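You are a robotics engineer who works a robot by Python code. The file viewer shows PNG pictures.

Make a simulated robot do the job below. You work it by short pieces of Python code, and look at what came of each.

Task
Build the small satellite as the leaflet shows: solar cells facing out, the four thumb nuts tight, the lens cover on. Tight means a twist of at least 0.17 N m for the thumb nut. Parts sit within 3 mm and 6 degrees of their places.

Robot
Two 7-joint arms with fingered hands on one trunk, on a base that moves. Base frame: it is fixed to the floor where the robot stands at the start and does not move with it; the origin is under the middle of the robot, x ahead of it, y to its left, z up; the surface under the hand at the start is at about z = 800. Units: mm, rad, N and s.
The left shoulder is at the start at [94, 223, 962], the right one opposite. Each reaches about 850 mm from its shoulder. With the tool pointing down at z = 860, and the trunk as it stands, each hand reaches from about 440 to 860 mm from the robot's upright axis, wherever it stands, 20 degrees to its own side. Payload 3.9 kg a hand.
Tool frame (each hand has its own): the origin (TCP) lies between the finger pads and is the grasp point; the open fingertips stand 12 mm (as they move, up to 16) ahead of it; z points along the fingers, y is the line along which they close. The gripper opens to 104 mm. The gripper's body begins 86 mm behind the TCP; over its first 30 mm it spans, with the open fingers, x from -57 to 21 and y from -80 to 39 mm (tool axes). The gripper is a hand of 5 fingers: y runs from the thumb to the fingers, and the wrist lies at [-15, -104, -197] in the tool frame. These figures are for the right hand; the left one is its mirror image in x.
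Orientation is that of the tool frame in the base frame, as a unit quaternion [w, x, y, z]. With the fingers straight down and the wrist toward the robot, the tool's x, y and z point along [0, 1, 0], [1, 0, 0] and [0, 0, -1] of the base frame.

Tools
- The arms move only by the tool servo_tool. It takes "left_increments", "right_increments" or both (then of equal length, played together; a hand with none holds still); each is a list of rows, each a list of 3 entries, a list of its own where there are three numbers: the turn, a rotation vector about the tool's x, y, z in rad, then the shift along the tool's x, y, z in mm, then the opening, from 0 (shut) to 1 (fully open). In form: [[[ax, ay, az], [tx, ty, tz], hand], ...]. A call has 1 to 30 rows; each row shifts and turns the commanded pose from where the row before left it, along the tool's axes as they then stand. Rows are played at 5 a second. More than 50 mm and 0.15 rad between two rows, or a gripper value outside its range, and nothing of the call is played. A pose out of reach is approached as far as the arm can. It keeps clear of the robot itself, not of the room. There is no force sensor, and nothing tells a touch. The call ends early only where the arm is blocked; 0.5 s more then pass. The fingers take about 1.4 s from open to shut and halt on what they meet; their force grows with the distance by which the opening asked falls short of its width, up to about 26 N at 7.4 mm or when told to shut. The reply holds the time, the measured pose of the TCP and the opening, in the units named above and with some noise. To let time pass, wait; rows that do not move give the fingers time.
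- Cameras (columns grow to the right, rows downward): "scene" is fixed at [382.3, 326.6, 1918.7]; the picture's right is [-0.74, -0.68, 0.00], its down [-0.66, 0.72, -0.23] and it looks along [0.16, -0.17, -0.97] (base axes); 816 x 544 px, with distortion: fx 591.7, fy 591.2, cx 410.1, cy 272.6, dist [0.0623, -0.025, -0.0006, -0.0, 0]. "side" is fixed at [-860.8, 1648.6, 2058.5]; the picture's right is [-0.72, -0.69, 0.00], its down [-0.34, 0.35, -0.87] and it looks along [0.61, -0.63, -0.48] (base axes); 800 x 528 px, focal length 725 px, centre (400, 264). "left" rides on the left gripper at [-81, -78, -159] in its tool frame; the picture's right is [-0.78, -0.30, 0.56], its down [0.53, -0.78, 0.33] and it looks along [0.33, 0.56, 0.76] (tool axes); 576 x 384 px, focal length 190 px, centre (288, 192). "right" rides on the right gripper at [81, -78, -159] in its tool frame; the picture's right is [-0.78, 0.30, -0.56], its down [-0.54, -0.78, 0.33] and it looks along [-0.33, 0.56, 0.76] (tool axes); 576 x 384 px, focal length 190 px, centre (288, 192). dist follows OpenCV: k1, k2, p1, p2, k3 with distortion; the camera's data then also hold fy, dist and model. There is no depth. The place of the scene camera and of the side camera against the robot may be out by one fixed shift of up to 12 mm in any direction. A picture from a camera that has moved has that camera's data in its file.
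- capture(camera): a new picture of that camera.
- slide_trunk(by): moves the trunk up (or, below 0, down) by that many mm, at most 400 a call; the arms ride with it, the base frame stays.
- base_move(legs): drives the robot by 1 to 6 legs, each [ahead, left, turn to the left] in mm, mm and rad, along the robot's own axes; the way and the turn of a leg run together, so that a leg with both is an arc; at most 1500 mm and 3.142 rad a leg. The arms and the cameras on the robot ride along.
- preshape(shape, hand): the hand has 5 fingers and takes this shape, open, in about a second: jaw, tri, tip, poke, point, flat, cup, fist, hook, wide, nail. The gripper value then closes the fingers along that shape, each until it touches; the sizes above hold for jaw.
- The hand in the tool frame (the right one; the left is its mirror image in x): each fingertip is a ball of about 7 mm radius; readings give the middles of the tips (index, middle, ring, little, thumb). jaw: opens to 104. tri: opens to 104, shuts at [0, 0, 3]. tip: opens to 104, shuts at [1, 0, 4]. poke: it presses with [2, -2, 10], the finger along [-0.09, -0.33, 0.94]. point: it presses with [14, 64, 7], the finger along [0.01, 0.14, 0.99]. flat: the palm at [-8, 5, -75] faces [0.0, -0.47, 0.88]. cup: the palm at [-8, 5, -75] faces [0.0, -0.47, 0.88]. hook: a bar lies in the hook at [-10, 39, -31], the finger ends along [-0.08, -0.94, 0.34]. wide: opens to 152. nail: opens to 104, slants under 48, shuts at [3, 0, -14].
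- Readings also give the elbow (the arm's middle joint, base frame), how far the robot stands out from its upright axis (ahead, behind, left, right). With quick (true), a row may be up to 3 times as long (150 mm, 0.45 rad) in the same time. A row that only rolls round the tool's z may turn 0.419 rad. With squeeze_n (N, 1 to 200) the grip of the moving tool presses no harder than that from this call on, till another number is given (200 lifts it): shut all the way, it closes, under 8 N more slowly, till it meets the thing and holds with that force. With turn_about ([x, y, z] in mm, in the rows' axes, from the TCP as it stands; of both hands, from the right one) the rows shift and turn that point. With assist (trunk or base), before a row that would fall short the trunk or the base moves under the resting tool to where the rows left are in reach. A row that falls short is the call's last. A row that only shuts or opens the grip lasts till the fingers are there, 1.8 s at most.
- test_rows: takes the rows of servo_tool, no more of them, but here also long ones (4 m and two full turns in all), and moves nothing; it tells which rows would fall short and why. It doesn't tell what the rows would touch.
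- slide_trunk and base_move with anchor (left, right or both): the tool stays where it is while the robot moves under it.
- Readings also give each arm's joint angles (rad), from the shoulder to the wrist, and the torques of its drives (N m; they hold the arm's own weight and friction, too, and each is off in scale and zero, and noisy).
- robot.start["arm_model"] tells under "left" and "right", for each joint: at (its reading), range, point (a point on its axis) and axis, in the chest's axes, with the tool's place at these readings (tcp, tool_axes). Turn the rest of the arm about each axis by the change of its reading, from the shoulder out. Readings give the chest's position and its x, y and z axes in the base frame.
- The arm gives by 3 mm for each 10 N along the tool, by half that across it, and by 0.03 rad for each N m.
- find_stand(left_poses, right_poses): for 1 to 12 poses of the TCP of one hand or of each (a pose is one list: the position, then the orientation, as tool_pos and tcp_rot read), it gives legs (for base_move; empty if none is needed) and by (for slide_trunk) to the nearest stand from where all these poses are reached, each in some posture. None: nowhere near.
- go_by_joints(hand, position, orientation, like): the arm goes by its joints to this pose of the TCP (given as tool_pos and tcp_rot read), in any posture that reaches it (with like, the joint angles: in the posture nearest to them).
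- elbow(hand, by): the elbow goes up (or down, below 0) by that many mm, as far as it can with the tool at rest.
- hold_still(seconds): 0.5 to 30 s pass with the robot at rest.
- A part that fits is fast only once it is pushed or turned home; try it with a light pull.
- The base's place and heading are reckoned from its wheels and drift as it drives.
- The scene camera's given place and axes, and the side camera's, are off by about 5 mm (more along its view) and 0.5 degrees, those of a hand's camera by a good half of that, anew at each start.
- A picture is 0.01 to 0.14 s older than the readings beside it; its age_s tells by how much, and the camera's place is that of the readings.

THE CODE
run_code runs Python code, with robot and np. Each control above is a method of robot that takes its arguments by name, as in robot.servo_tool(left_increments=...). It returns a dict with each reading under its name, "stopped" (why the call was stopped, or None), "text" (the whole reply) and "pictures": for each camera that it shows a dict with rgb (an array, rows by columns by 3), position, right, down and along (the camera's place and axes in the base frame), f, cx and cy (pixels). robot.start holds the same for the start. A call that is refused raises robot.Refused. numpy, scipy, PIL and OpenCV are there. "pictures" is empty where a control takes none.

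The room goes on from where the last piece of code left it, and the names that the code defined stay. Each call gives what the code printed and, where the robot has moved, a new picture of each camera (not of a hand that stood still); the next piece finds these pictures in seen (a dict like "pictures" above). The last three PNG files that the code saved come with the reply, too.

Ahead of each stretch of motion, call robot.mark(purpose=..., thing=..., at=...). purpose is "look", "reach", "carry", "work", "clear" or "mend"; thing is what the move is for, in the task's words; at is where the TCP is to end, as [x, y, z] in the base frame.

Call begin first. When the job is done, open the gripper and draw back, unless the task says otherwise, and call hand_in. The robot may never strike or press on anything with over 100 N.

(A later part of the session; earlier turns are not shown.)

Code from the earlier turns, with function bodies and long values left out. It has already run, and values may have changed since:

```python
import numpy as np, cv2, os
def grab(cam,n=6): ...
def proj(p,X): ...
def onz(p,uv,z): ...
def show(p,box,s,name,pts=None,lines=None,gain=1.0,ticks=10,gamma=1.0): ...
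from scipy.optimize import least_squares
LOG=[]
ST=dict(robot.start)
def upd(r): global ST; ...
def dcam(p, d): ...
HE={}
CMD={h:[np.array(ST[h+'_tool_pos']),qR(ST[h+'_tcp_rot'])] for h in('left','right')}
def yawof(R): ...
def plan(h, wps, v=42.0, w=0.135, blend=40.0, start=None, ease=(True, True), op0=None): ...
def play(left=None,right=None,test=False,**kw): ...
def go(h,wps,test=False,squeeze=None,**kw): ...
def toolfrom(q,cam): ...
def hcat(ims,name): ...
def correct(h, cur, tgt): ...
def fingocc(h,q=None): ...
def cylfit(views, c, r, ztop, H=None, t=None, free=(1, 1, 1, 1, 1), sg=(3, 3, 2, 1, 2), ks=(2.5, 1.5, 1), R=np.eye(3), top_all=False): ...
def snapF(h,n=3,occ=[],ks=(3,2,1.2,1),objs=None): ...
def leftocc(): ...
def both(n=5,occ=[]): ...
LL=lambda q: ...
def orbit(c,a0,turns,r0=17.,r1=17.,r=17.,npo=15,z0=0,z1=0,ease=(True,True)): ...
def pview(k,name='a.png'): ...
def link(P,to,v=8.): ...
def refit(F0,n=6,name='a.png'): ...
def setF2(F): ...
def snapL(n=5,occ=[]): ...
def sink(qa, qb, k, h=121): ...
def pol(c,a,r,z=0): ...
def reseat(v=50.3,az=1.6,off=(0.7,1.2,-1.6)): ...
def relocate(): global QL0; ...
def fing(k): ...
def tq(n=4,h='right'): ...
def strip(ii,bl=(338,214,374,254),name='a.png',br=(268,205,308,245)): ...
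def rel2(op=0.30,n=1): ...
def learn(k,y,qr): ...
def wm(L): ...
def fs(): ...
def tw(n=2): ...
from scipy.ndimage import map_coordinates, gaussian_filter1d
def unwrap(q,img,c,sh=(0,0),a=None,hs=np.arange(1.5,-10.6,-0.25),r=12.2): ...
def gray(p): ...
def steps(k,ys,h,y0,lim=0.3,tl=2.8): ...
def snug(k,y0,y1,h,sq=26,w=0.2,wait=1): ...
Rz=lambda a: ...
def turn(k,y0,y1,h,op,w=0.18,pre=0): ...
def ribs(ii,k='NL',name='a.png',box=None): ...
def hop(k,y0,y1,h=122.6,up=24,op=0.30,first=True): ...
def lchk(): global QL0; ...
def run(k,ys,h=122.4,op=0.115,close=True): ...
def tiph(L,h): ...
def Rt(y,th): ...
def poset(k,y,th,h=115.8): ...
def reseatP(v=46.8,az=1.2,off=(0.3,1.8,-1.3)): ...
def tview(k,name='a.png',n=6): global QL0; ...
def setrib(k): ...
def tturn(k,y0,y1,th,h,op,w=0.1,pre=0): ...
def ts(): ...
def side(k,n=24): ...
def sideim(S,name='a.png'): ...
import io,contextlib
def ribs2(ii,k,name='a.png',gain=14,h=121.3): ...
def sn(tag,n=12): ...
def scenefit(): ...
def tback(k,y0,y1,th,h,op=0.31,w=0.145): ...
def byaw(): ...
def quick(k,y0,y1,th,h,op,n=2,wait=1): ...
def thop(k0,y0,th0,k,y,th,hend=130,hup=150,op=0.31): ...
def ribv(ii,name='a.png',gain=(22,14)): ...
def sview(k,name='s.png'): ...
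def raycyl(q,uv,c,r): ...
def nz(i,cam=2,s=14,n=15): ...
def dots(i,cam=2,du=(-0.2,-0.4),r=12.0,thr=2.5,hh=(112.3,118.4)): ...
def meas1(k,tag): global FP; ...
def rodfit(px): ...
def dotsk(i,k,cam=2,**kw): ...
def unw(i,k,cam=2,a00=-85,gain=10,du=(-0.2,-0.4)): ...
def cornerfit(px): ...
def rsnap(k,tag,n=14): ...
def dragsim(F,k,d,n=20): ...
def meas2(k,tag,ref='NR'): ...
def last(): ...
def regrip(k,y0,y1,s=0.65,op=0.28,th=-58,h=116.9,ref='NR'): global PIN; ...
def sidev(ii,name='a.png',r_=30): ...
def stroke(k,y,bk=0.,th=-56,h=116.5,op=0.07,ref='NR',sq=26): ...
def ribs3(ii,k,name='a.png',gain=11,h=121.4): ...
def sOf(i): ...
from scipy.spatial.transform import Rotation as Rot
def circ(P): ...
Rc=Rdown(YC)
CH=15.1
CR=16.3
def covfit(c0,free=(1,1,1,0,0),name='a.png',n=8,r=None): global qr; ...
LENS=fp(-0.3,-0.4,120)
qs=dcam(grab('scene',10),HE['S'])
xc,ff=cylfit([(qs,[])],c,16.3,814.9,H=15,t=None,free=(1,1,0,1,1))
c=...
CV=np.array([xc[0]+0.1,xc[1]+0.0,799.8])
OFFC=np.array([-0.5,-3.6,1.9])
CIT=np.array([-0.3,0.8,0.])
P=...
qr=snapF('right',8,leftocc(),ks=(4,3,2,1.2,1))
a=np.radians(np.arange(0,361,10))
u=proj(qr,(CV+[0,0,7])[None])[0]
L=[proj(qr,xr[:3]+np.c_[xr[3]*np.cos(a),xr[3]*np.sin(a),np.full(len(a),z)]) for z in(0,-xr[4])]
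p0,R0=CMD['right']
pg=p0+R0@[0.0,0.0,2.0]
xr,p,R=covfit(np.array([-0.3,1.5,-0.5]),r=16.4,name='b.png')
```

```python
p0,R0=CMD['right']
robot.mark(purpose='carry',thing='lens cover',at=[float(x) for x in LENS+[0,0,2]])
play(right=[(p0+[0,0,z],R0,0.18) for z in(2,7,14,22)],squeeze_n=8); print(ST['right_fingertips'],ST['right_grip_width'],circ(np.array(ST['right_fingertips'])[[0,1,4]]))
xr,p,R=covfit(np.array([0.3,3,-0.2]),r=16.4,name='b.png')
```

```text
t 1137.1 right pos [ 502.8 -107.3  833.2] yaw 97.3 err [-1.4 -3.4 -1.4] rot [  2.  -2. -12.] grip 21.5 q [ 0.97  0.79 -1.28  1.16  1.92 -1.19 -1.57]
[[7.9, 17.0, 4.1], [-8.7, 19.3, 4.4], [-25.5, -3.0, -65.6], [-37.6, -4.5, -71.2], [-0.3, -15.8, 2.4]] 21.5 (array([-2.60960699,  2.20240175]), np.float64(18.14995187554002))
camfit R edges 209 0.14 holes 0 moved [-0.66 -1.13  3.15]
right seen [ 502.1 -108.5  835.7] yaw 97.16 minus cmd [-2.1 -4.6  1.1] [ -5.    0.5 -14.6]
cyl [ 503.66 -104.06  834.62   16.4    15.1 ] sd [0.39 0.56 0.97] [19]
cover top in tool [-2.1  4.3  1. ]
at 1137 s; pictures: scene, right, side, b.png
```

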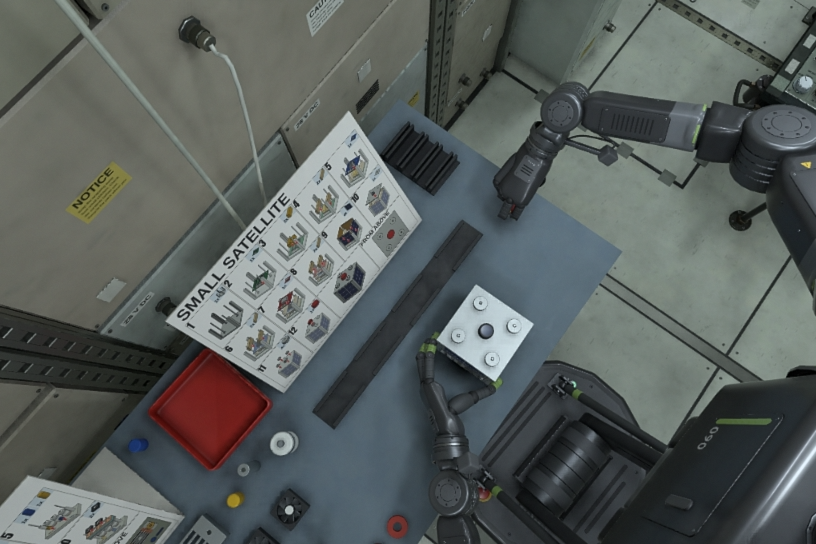

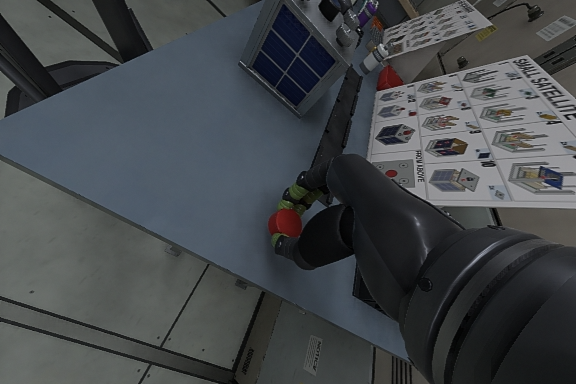

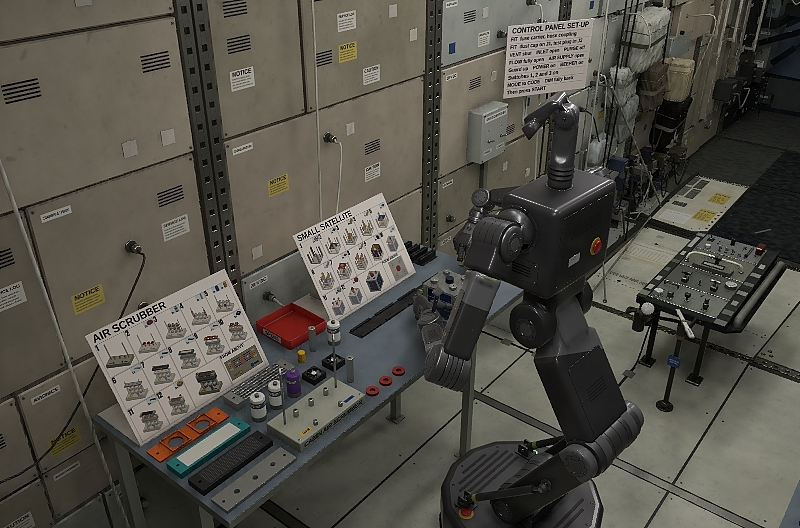

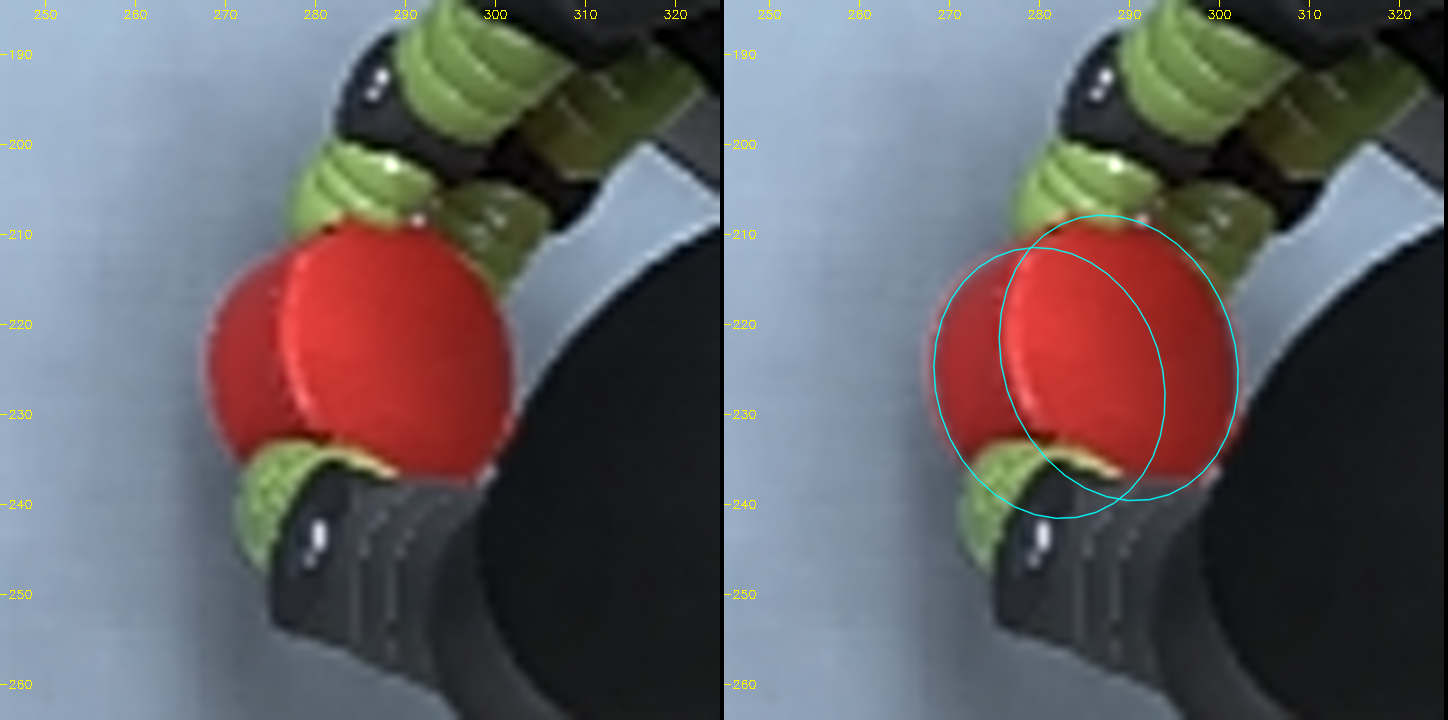

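```python
q_prev=qr
upd(robot.hold_still(seconds=1.0)); print(ST['right_fingertips'],ST['right_grip_width'],circ(np.array(ST['right_fingertips'])[[0,1,4]]))
xr,p,R=covfit(np.array([-2,4,1.]),r=16.4,name='b.png')
```

```text
[[8.8, 17.5, 3.7], [-8.7, 19.3, 4.4], [-25.2, -5.5, -64.1], [-37.4, -6.3, -68.7], [0.5, -17.1, 3.5]] 20.1 (array([-1.66615628,  1.71514731]), np.float64(18.939429809021195))
camfit R edges 207 0.14 holes 0 moved [-0.87 -1.1   3.23]
right seen [ 501.6 -108.   835.9] yaw 97.14 minus cmd [-2.5 -4.   1.3] [ -4.4  -0.  -15. ]
cyl [ 502.88 -103.83  835.1    16.4    15.1 ] sd [0.61 1.   1.75] [18]
cover top in tool [-1.8  3.9  0.8]
at 1138 s; pictures: scene, side, b.png
```

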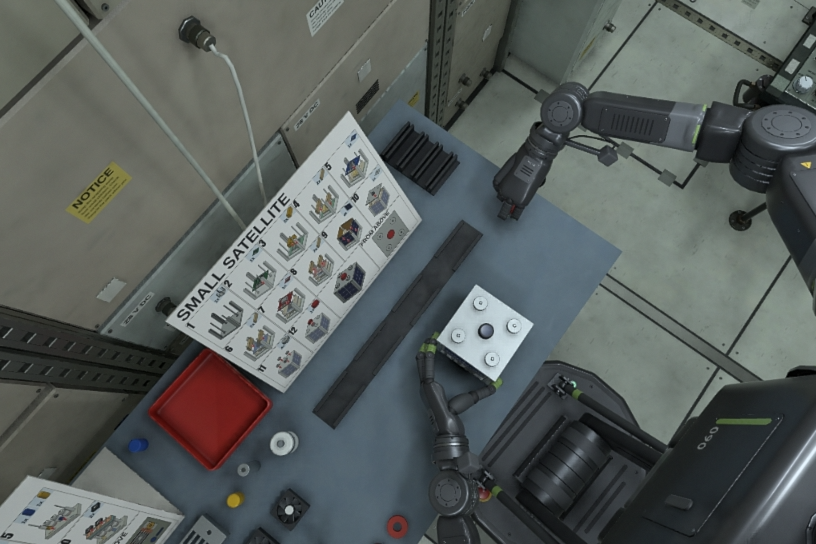

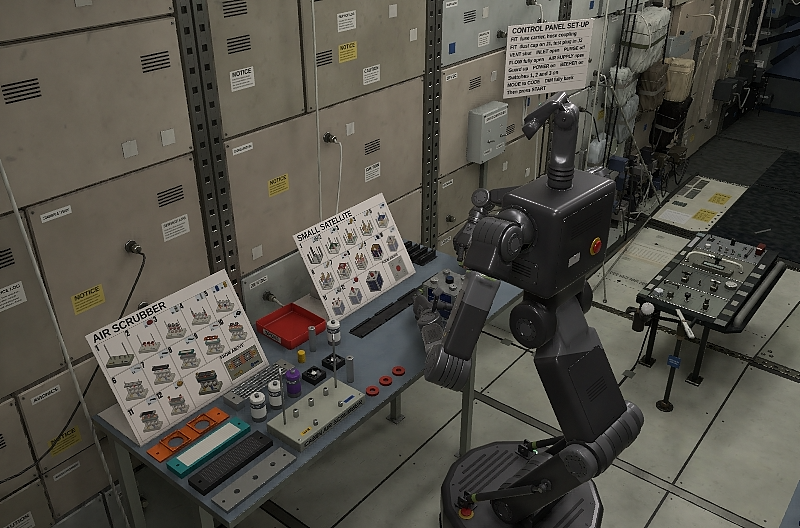

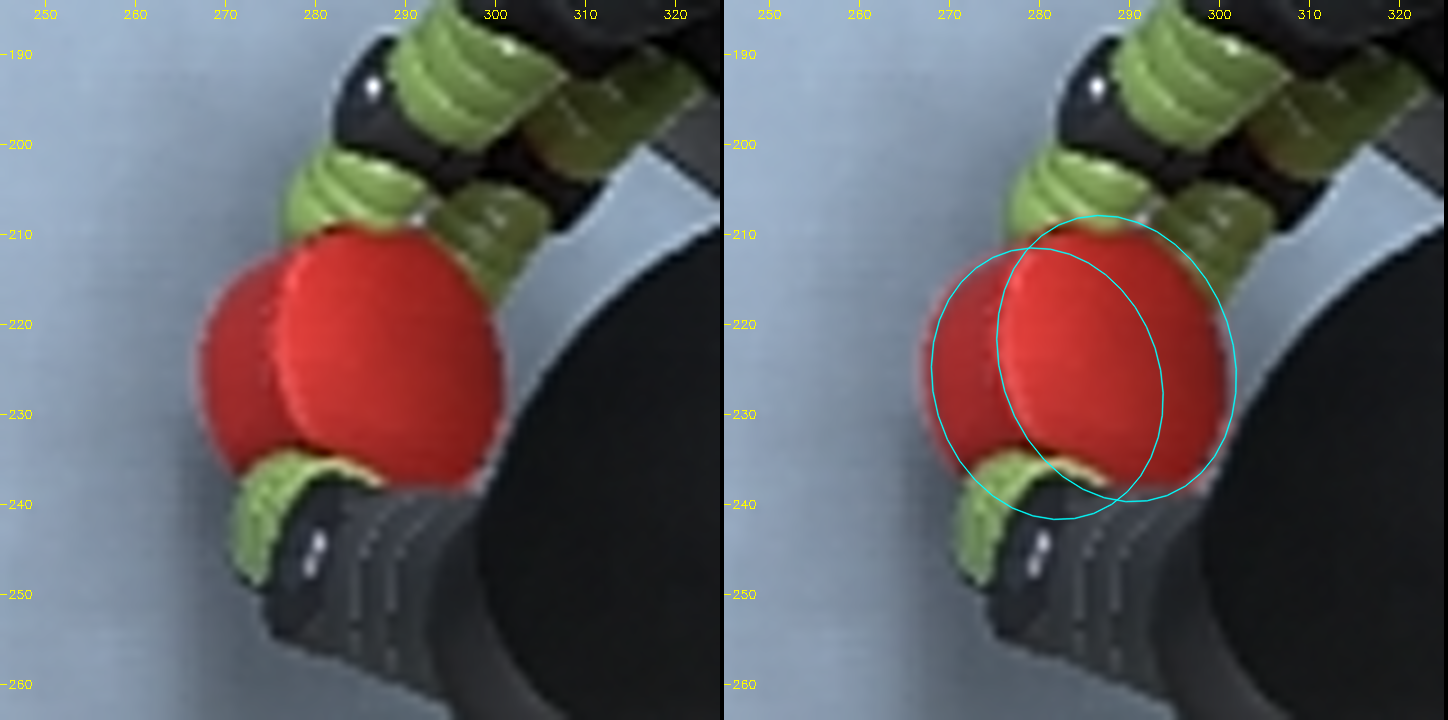

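```python
p0,R0=CMD['right']; OFFL=np.array([2.2,0.8,0.8]); CT=np.array([-1.5,3.5,0.8])
phv=LENS+[0,0,10+CH]-Rc@CT-OFFL
P=plan('right',[(np.array([455,-5,965.]),Rc,0.18,30),(phv+[0,0,17],Rc,0.18,28),(phv,Rc,0.18,8)],blend=[60,14])
print([tuple(int(x) for x in q[0]) for q in P])
play(right=P,squeeze_n=8); print(ST['right_fingertips'],ST['right_grip_width'])
qr,ql=both(8); p,R=toolfrom(qr,'R')
ims=[]
for q,g in((qr,2.0),(ql,1.6)):
    u=proj(q,(LENS+[0,0,10])[None])[0]; ims.append(show(q,np.r_[u-40,u+40].astype(int),11,None,gain=g))
hcat(ims,'a.png')
```

```text
[(501, -98, 841), (493, -83, 861), (485, -66, 883), (477, -49, 905), (468, -33, 927), (458, -13, 945), (447, 9, 957), (435, 32, 963), (422, 56, 963), (410, 79, 963), (398, 103, 962), (385, 127, 961), (382, 133, 954), (382, 133, 947), (382, 133, 944)]
t 1141.6 right pos [383.9 133.1 943.7] yaw 97.3 err [ 1.5 -0.2 -1.2] rot [  2.  -2. -12.] grip 19.9 q [ 1.14  0.63 -1.43  1.92  1.51 -1.   -0.52]
[[10.5, 16.7, 4.2], [-9.3, 17.9, 4.1], [-25.7, -6.1, -59.2], [-37.2, -7.9, -64.7], [-1.2, -19.0, 3.5]] 19.9
camfit R edges 240 0.16 holes 0 moved [-0.74  1.83  1.2 ]
right seen [384.  133.5 945.1] yaw 96.97 minus cmd [1.6 0.1 0.2] [  0.6  -3.2 -18. ]
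camfit L edges 123 0.1 holes 0 moved [0.2  0.81 0.25]
left seen [380.5 189.7 869.3] yaw 6.82 minus cmd [-0.4  1.5 -1.1] [ 3.  -6.5 -5.5]
at 1142 s; pictures: scene, right, side, a.png
```

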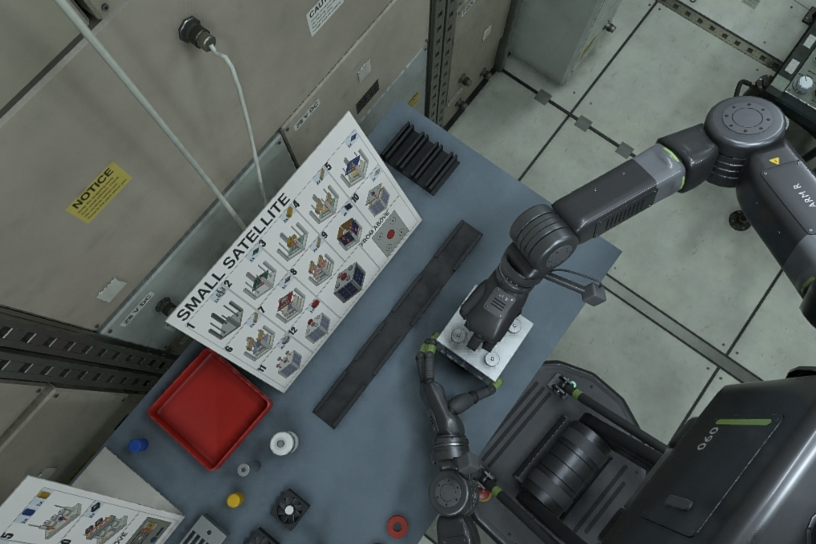

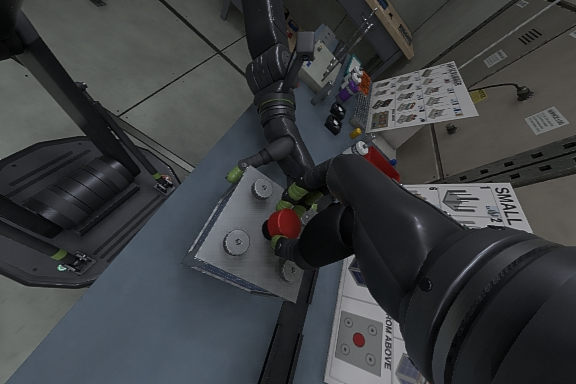

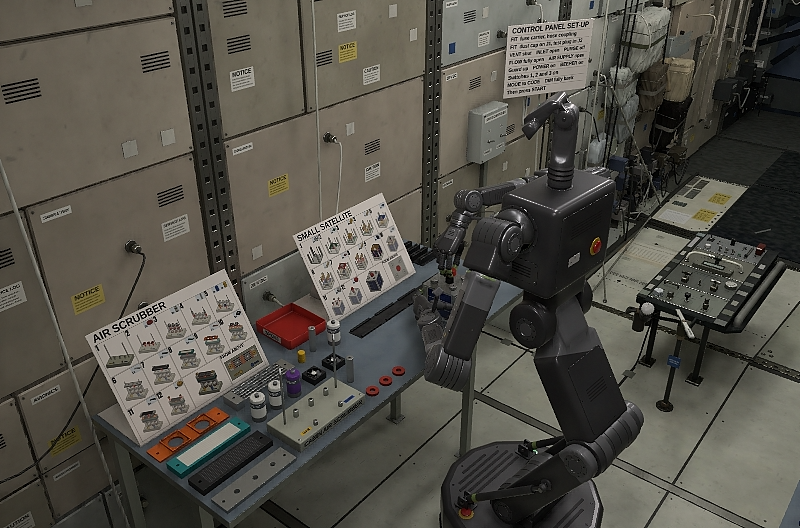

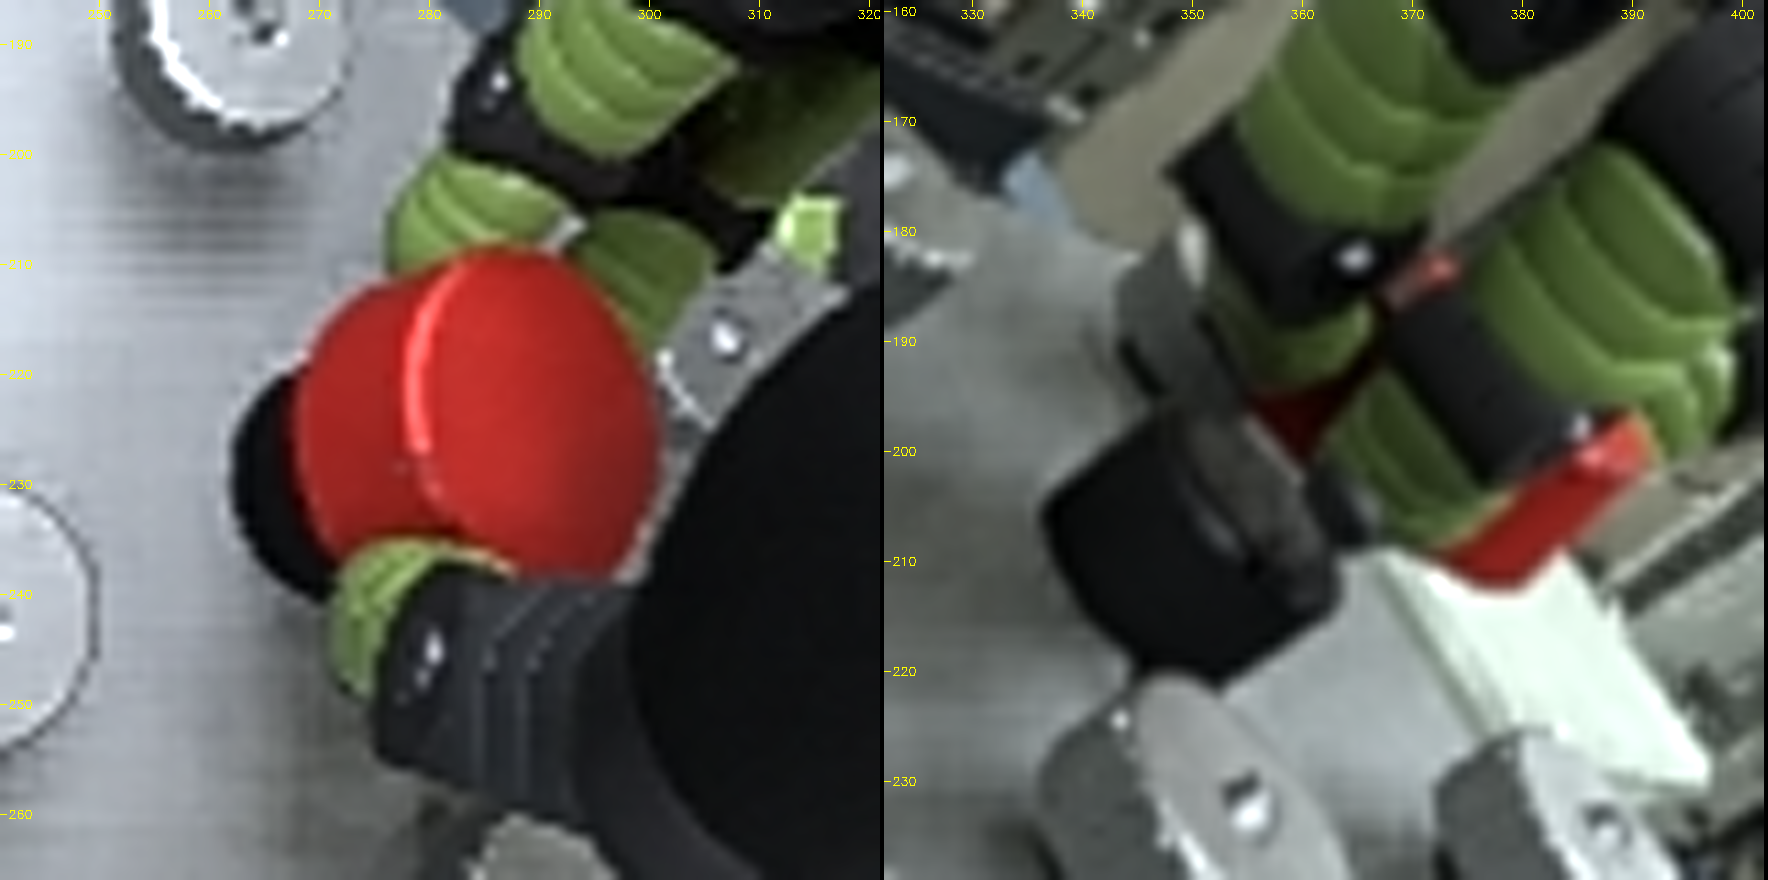

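```python
def ringpts(x,z,r=16.3,n=360):
    Rr=Rot.from_rotvec([x[3],x[4],0]).as_matrix(); a=np.linspace(0,2*np.pi,n); return x[:3]+np.c_[r*np.cos(a),r*np.sin(a),np.full(n,z)]@Rr.T
def ringfit(obs,x0,H=15.1,rt=16.0,rb=16.3):
    def f(x):
        r=[]
        for q,z,uv in obs:
            L=proj(q,ringpts(x,H if z else 0,rt if z else rb)); d=np.linalg.norm(uv[:,None]-L[None],axis=2); j=d.argmin(1); t=L[(j+1)%359]-L[(j-1)%359]; t/=np.linalg.norm(t,axis=1)[:,None]; e=uv-L[j]; r.append((e[:,0]*t[:,1]-e[:,1]*t[:,0])/0.4)
        return np.concatenate(r)
    s=least_squares(f,x0,x_scale=[1,1,1,.05,.05],loss='soft_l1',diff_step=None); sd=np.sqrt(np.diag(np.linalg.inv(s.jac.T@s.jac)))
    x=s.x; print('bottom centre - lens top',(x[:3]-LENS).round(1),'tilt deg',np.degrees(x[3:]).round(1),'sd',sd[:3].round(2),np.degrees(sd[3:]).round(1),'rms %.2f'%(0.4*np.sqrt(np.mean(s.fun**2)))); return x
def covshow(x,name='a.png',r_=40,s=11):
    ims=[]
    for q,g in((qr,2.0),(ql,1.6)):
        u=proj(q,(LENS+[0,0,10])[None])[0]; xl_=np.r_[LENS-[0,0,14],0,0]
        ims.append(show(q,np.r_[u-r_,u+r_].astype(int),s,None,gain=g,lines=[proj(q,ringpts(x,0,16.3,60)),proj(q,ringpts(x,15.1,16.0,60)),(proj(q,ringpts(xl_,0,12.8,60)),(255,255,0)),(proj(q,ringpts(xl_,14,12.8,60)),(255,255,0))]))
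    hcat(ims,name)
o_r=(proj(qr,(LENS+[0,0,10])[None])[0]-40).astype(int); o_l=(proj(ql,(LENS+[0,0,10])[None])[0]-40).astype(int); print(o_r,o_l)
cr=lambda P:np.array(P)/11.+o_r; cl_=lambda P:(np.array(P)-[884,0])/11.+o_l
obs=[(qr,1,cr([(500,246),(550,254),(590,280),(625,325),(650,380),(661,440),(655,490),(638,535),(617,572),(445,265),(420,310),(404,370),(405,440),(420,495),(445,530)])),
     (qr,0,cr([(360,292),(325,330),(300,380),(294,430),(300,480),(315,530),(333,562)])),
     (ql,1,cl_([(1640,415),(1652,455),(1450,255)])),(ql,0,cl_([(1520,586),(1500,593),(1460,582),(1435,565),(1310,462),(1280,435),(1255,410)]))]
xcv=ringfit(obs,np.r_[LENS+[0,0,10],0,0.1]); covshow(xcv)
```

```text
[241 186] [322 159]
bottom centre - lens top [-2.9 -3.5 13.2] tilt deg [-4.6  6.6] sd [0.23 0.27 0.21] [0.8 0.9] rms 0.32
at 1142 s; pictures: a.png
```

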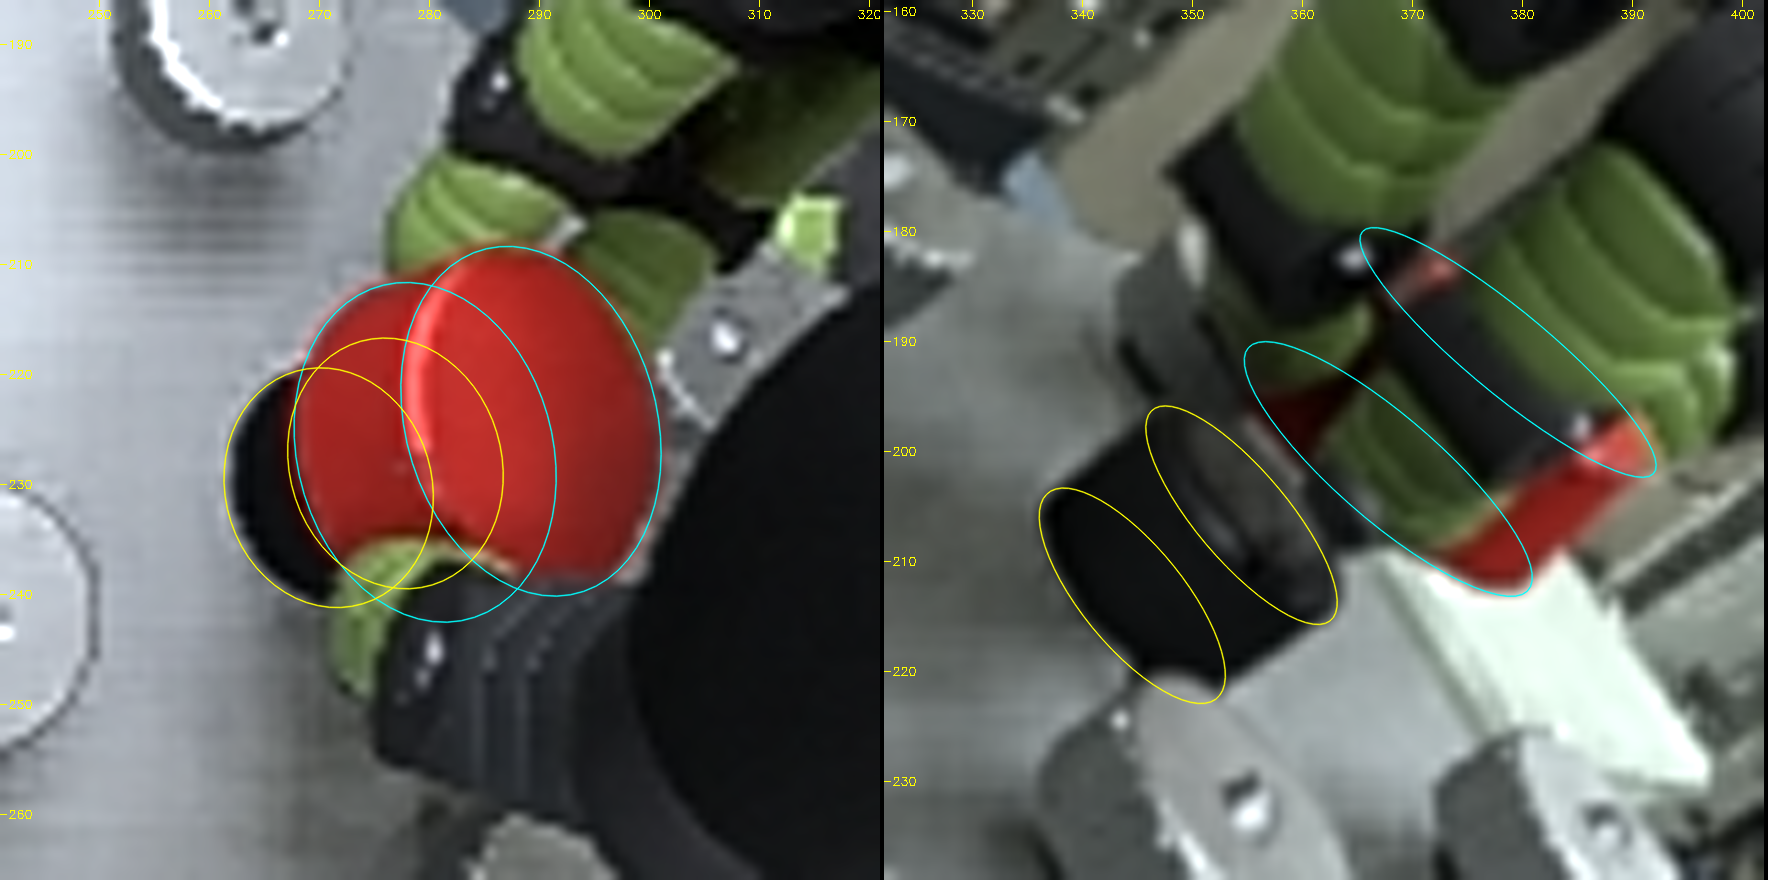

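```python
from scipy.ndimage import map_coordinates
def angs(q,z,uv,x):
    L=proj(q,ringpts(x,15.1 if z else 0,16.0 if z else 16.3)); return np.linalg.norm(uv[:,None]-L[None],axis=2).argmin(1)
AN=[('r',1,'edge',angs(qr,1,obs[0][2][:9],xcv)),('r',1,'ridge',angs(qr,1,obs[0][2][9:14],xcv)),('r',0,'edge',angs(qr,0,obs[1][2],xcv)),('l',1,'edge',angs(ql,1,obs[2][2][:2],xcv)),('l',0,'edge',angs(ql,0,obs[3][2],xcv))]
def covauto(x0,ks=(3.5,2,1.5),roff=1.1):
    x=x0.copy()
    for k in ks:
        ob=[]
        for cam,z,kind,J in AN:
            q=qr if cam=='r' else ql; I=q['f32'] if 'f32' in q else q['rgb'].astype(float); red=I[...,0]-I[...,1]
            L=proj(q,ringpts(x,15.1 if z else 0,16.0 if z else 16.3)); c=L.mean(0); U=[]
            for j in J:
                t=L[(j+1)%359]-L[(j-1)%359]; n=np.array([t[1],-t[0]]); n/=np.linalg.norm(n); n*=np.sign(n@(L[j]-c)); s=np.arange(-k-1.5,k+1.51,0.1); P=L[j]+s[:,None]*n-0.5
                if kind=='edge':
                    y=map_coordinates(red,[P[:,1],P[:,0]],order=1); g=-np.gradient(gaussian_filter1d(y,4)); g[np.abs(s)>k]=-1; a=g.argmax()
                    if y[max(0,a-15)]>10 and g[a]>0.4: U.append(L[j]+s[a]*n)
                else:
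                    y=map_coordinates(I[...,0],[P[:,1],P[:,0]],order=1); g=gaussian_filter1d(y,4)-gaussian_filter1d(y,14); g[np.abs(s+roff)>k]=-9; a=g.argmax()
                    if g[a]>2: U.append(L[j]+(s[a]+roff)*n)
            if U: ob.append((q,z,np.array(U)))
        with contextlib.redirect_stdout(io.StringIO()) as so: x=ringfit(ob,x)
    print(so.getvalue().strip(),[len(o[2]) for o in ob]); return x
xa=covauto(xcv)
xcv=(xcv+xa)/2
cur=(xcv[:3],Rot.from_rotvec([xcv[3],xcv[4],0]).as_matrix()); LT=LENS+[0.25,0.15,0]
pn,Rn=correct('right',cur,(LT+[0,0,5],np.eye(3)))
go('right',[(pn,Rn,0.18,4)],w=0.06,squeeze=8); print(ST['right_fingertips'],ST['right_grip_width'])
qr,ql=both(8); xcv=covauto(np.r_[LT+[0,0,5],0,0]); covshow(xcv)
```

```text
bottom centre - lens top [-2.8 -3.5 12.7] tilt deg [-5.1  7.2] sd [0.23 0.27 0.21] [0.9 1. ] rms 0.35 [9, 5, 7, 2, 6]
t 1143.0 right pos [384.9 135.1 935.1] yaw 97.6 err [ 0.9 -0.9 -1.6] rot [ -2.   2. -11.] grip 19.7 q [ 1.08  0.69 -1.43  2.    1.38 -0.87 -0.55]
[[9.1, 17.1, 3.7], [-9.5, 17.8, 5.5], [-24.2, -7.2, -59.4], [-35.9, -8.3, -65.3], [0.6, -18.2, 3.0]] 19.7
camfit R edges 238 0.16 holes 0 moved [0.35 0.97 0.88]
right seen [385.7 135.8 936.8] yaw 97.25 minus cmd [ 1.7 -0.2  0.1] [ -2.3  -0.  -17.6]
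camfit L edges 119 0.09 holes 0 moved [0.21 0.94 0.35]
left seen [380.4 189.8 869.4] yaw 6.80 minus cmd [-0.5  1.6 -1. ] [ 2.8 -6.  -5.9]
bottom centre - lens top [ 1.  -1.1  4.4] tilt deg [-2.8 -1.4] sd [0.23 0.29 0.21] [1.2 1. ] rms 0.36 [9, 5, 6, 2, 6]
at 1143 s; pictures: scene, right, side, a.png
```

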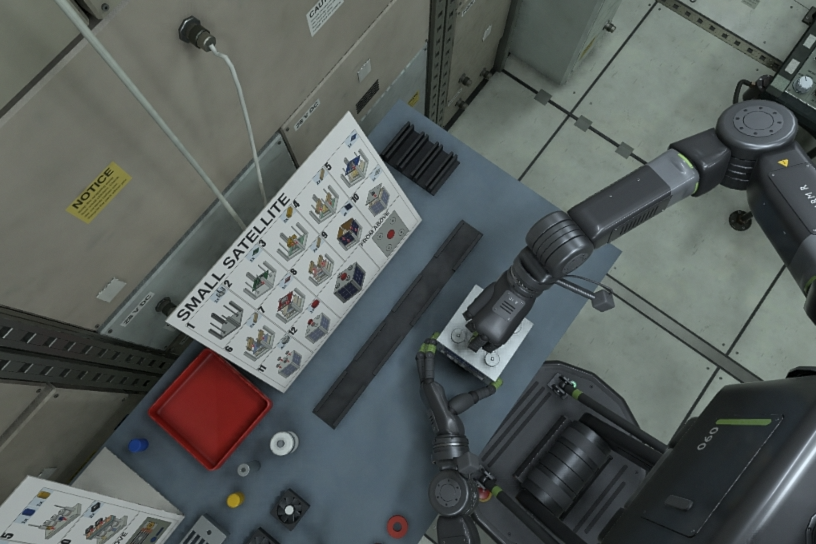

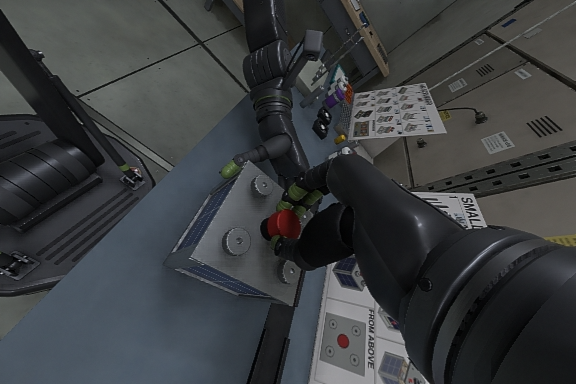

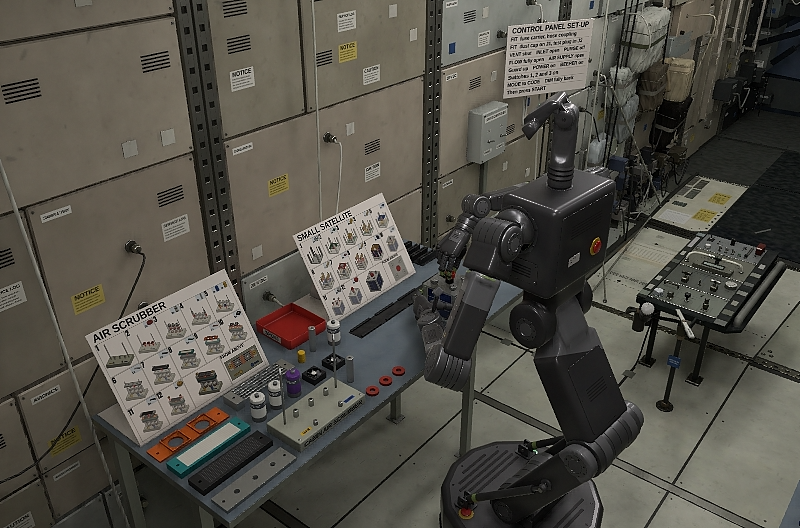

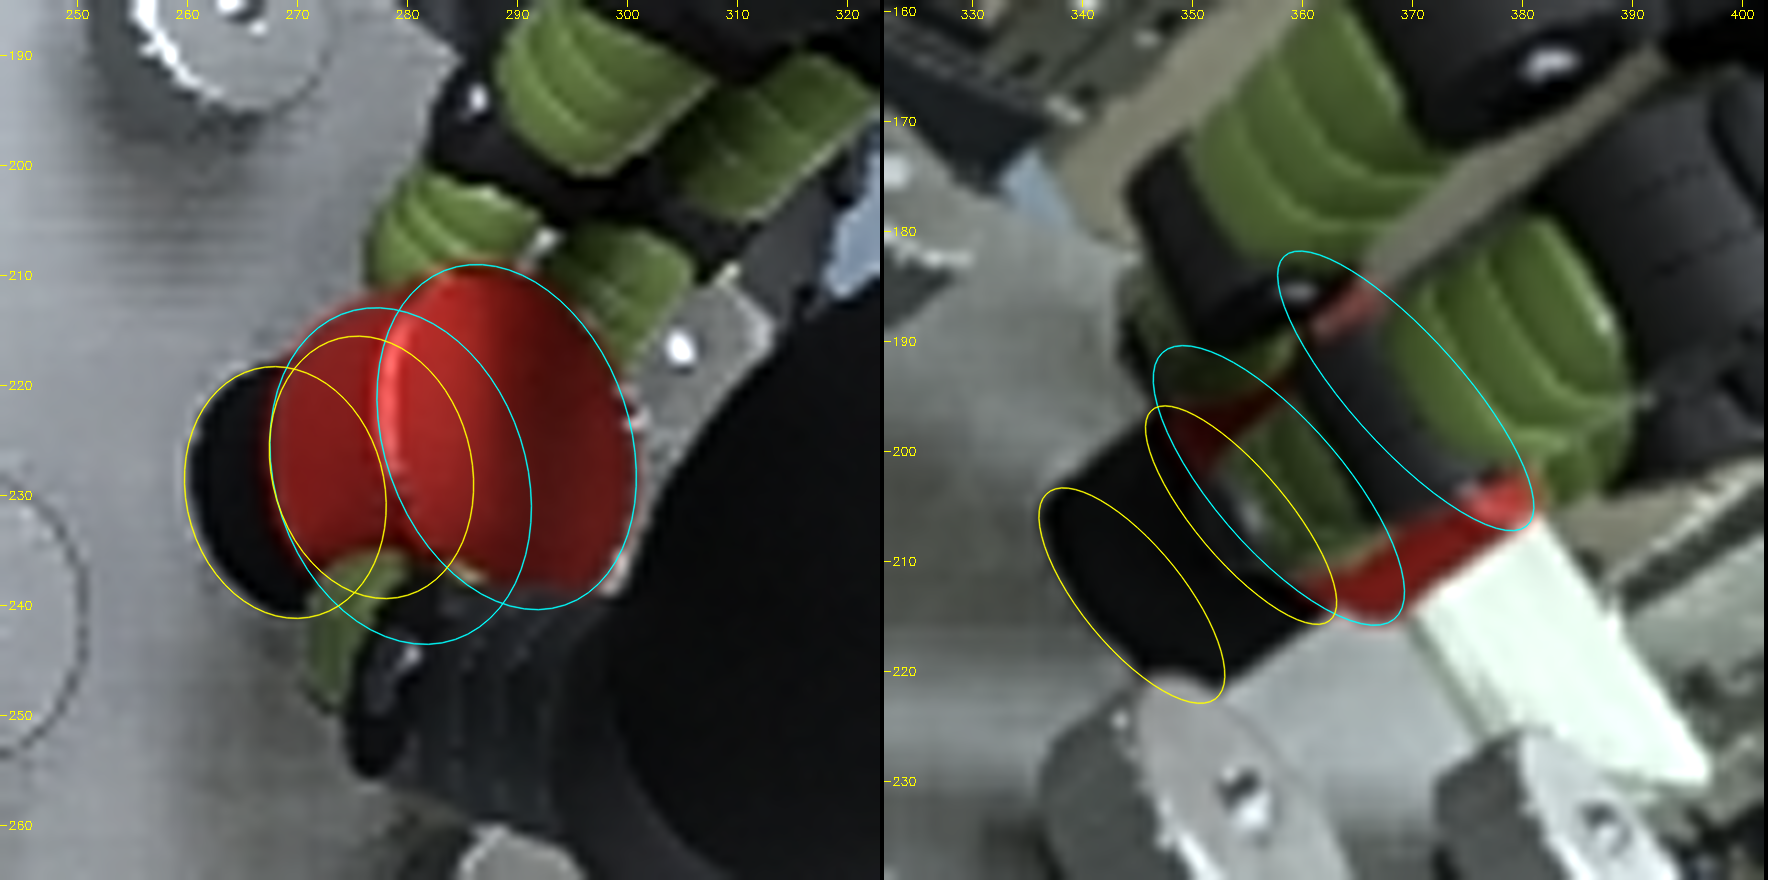

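```python
cur=(xcv[:3],Rot.from_rotvec([0.7*xcv[3],0.7*xcv[4],0]).as_matrix())
p1,R1=correct('right',cur,(LT+[0,0.1,2.5],np.eye(3))); p2=p1-[0,0,7.5]
robot.mark(purpose='carry',thing='lens cover',at=[float(x) for x in p2])
play(right=[(p1,R1,0.18),(p1-[0,0,1.5],R1,0.18),(p1-[0,0,4.5],R1,0.18),(p2,R1,0.18)],squeeze_n=8); print(ST['right_fingertips'],ST['right_grip_width'],ST['right_joint torques'])
qr,ql=both(8); xcv=covauto(np.r_[LT+[0,0,-4],0,0]); covshow(xcv)
```

```text
t 1144.3 right pos [385.6 134.4 927.3] yaw 97.6 err [ 2.1 -2.5  0. ] rot [  1.  -6. -11.] grip 19.1 q [ 1.05  0.7  -1.43  1.98  1.41 -0.83 -0.6 ]
[[10.4, 17.0, 3.5], [-9.6, 20.3, 4.3], [-24.4, -6.9, -57.4], [-36.9, -8.0, -63.4], [-0.8, -21.3, 3.5]] 19.1 [10.03, 0.96, 8.46, 3.39, 0.34, 0.72, 0.05]
camfit R edges 224 0.18 holes 0 moved [-0.72  1.52  1.16]
right seen [385.1 136.  927.4] yaw 97.20 minus cmd [ 1.6 -0.9  0.1] [  0.6  -7.2 -18.2]
camfit L edges 118 0.09 holes 0 moved [0.56 0.89 0.38]
left seen [380.6 189.8 869.3] yaw 6.79 minus cmd [-0.2  1.6 -1.1] [ 3.5 -5.3 -6.1]
bottom centre - lens top [ 0.5  0.6 -7.5] tilt deg [ 2.4 -2.5] sd [0.22 0.35 0.22] [1.1 1. ] rms 0.22 [9, 5, 7, 1, 7]
at 1144 s; pictures: scene, right, side, a.png
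```

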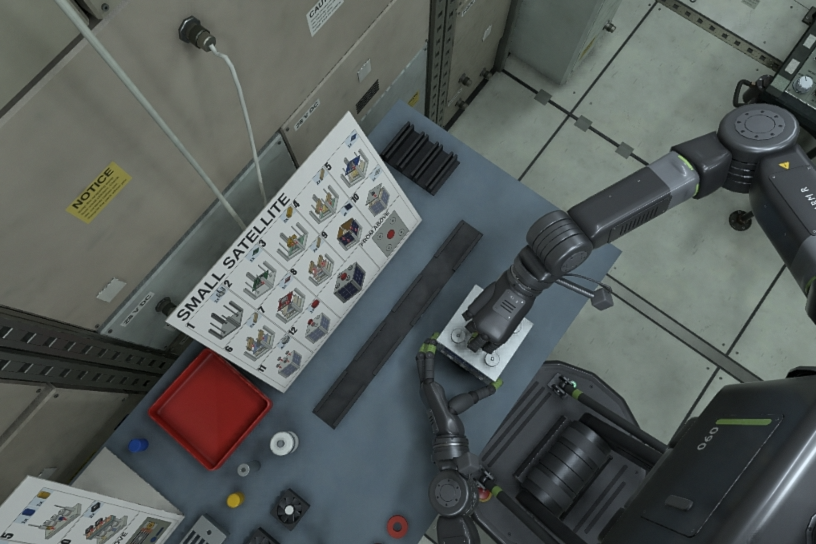

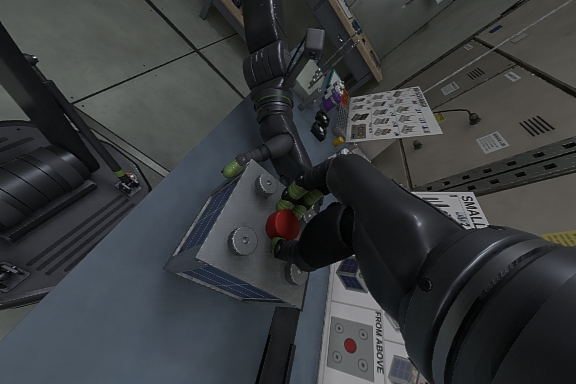

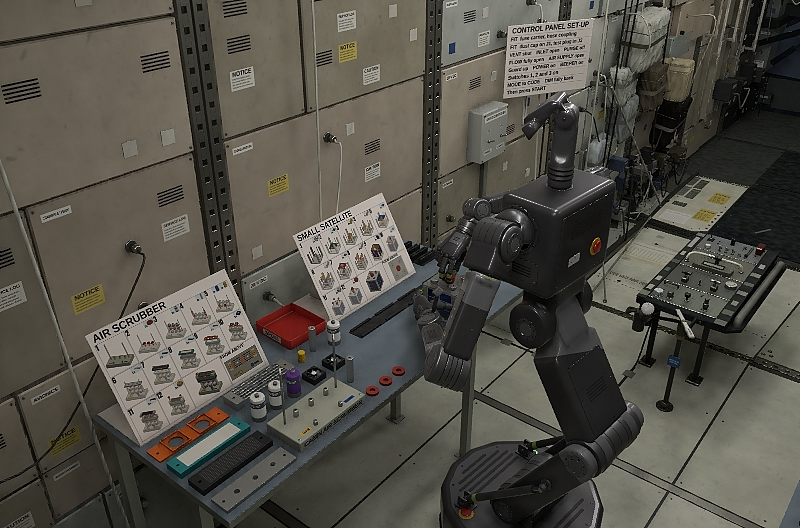

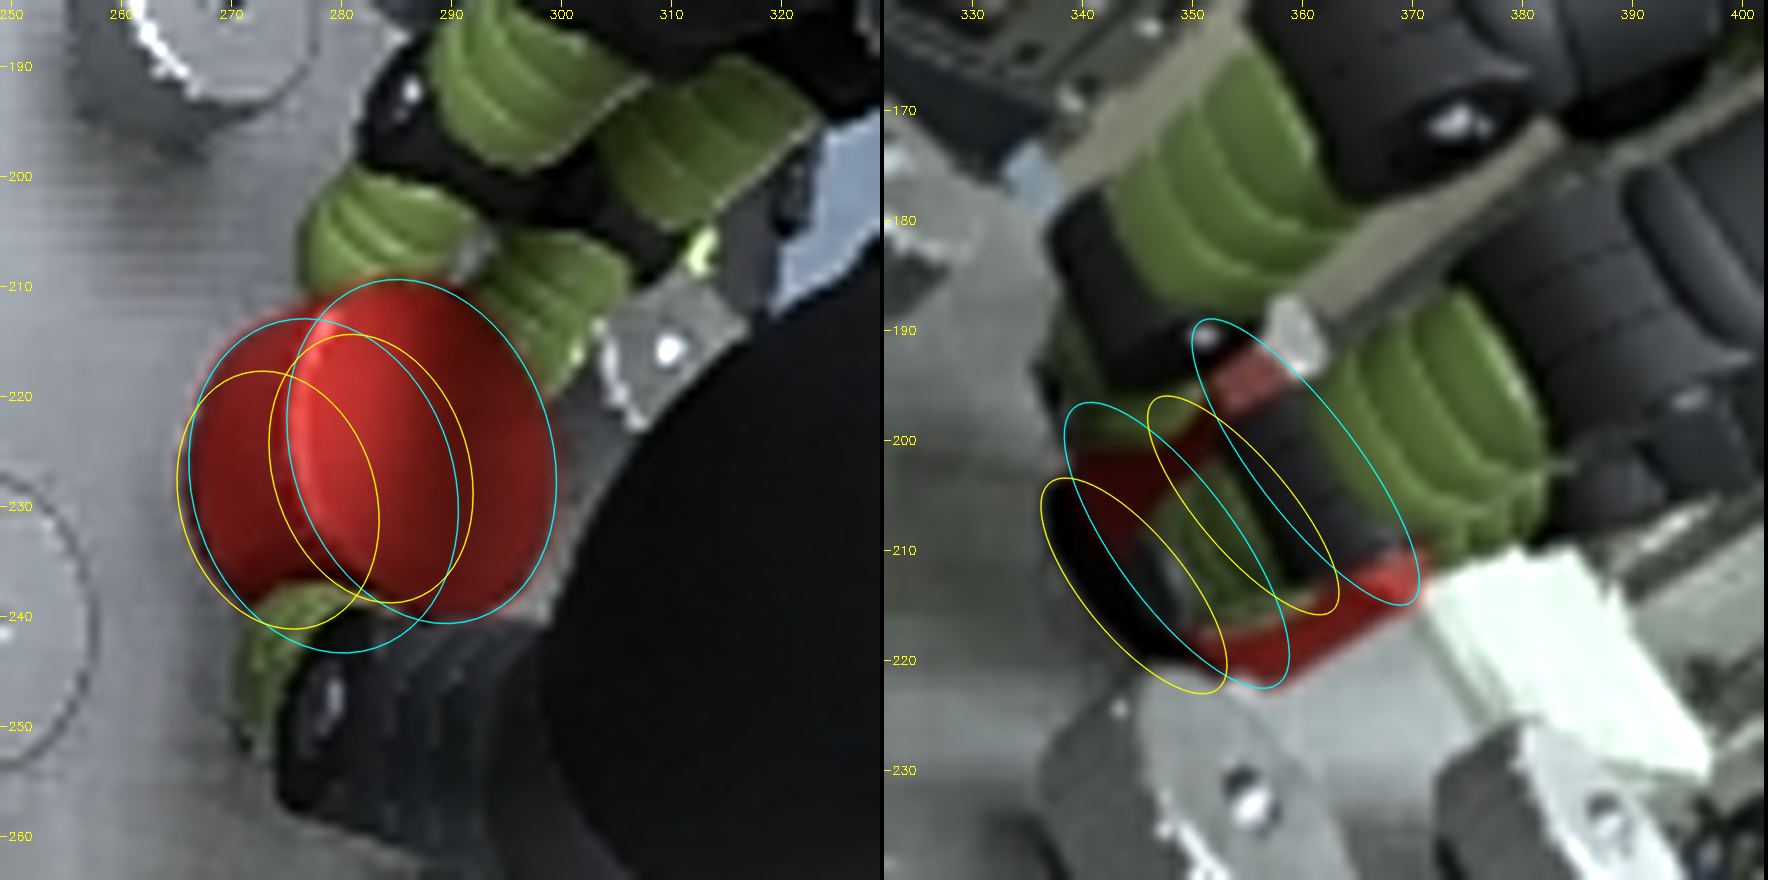

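```python
p0,R0=CMD['right']
robot.mark(purpose='work',thing='lens cover (press home)',at=[float(x) for x in p0-[0,0,7.5]])
play(right=[(p0+[-0.2,0.4,-z],R0,0.18) for z in(2,5,7.5)],squeeze_n=12); print(ST['right_fingertips'],ST['right_grip_width'],ST['right_joint torques'])
qr,ql=both(8); xcv=covauto(np.r_[LT+[0,0,-12],0,0]); covshow(xcv)
```

```text
t 1145.5 right pos [384.3 137.1 922.4] yaw 97.6 err [ 1.  -0.2  2.6] rot [ -1.  -6. -11.] grip 20.8 q [ 1.04  0.7  -1.43  1.97  1.4  -0.82 -0.6 ]
[[10.3, 18.3, 5.0], [-9.6, 20.3, 4.3], [-25.7, -7.0, -61.3], [-37.1, -7.1, -65.8], [0.4, -21.5, 3.9]] 20.8 [8.38, 1.75, 5.1, 2.68, -0.01, 0.08, 0.02]
camfit R edges 225 0.19 holes 0 moved [-0.72 -0.52  2.66]
right seen [384.5 136.7 923.3] yaw 97.17 minus cmd [ 1.2 -0.6  3.6] [  0.8 -10.  -19. ]
camfit L edges 114 0.09 holes 0 moved [0.11 0.75 0.36]
left seen [380.2 189.6 869.3] yaw 6.79 minus cmd [-0.7  1.4 -1.1] [ 3.3 -5.1 -6. ]
bottom centre - lens top [ 0.2  0.6 -8.8] tilt deg [-1.5 -3.1] sd [0.23 0.34 0.24] [1.3 1. ] rms 0.23 [9, 5, 7, 1, 5]
at 1145 s; pictures: scene, right, side, a.png
```

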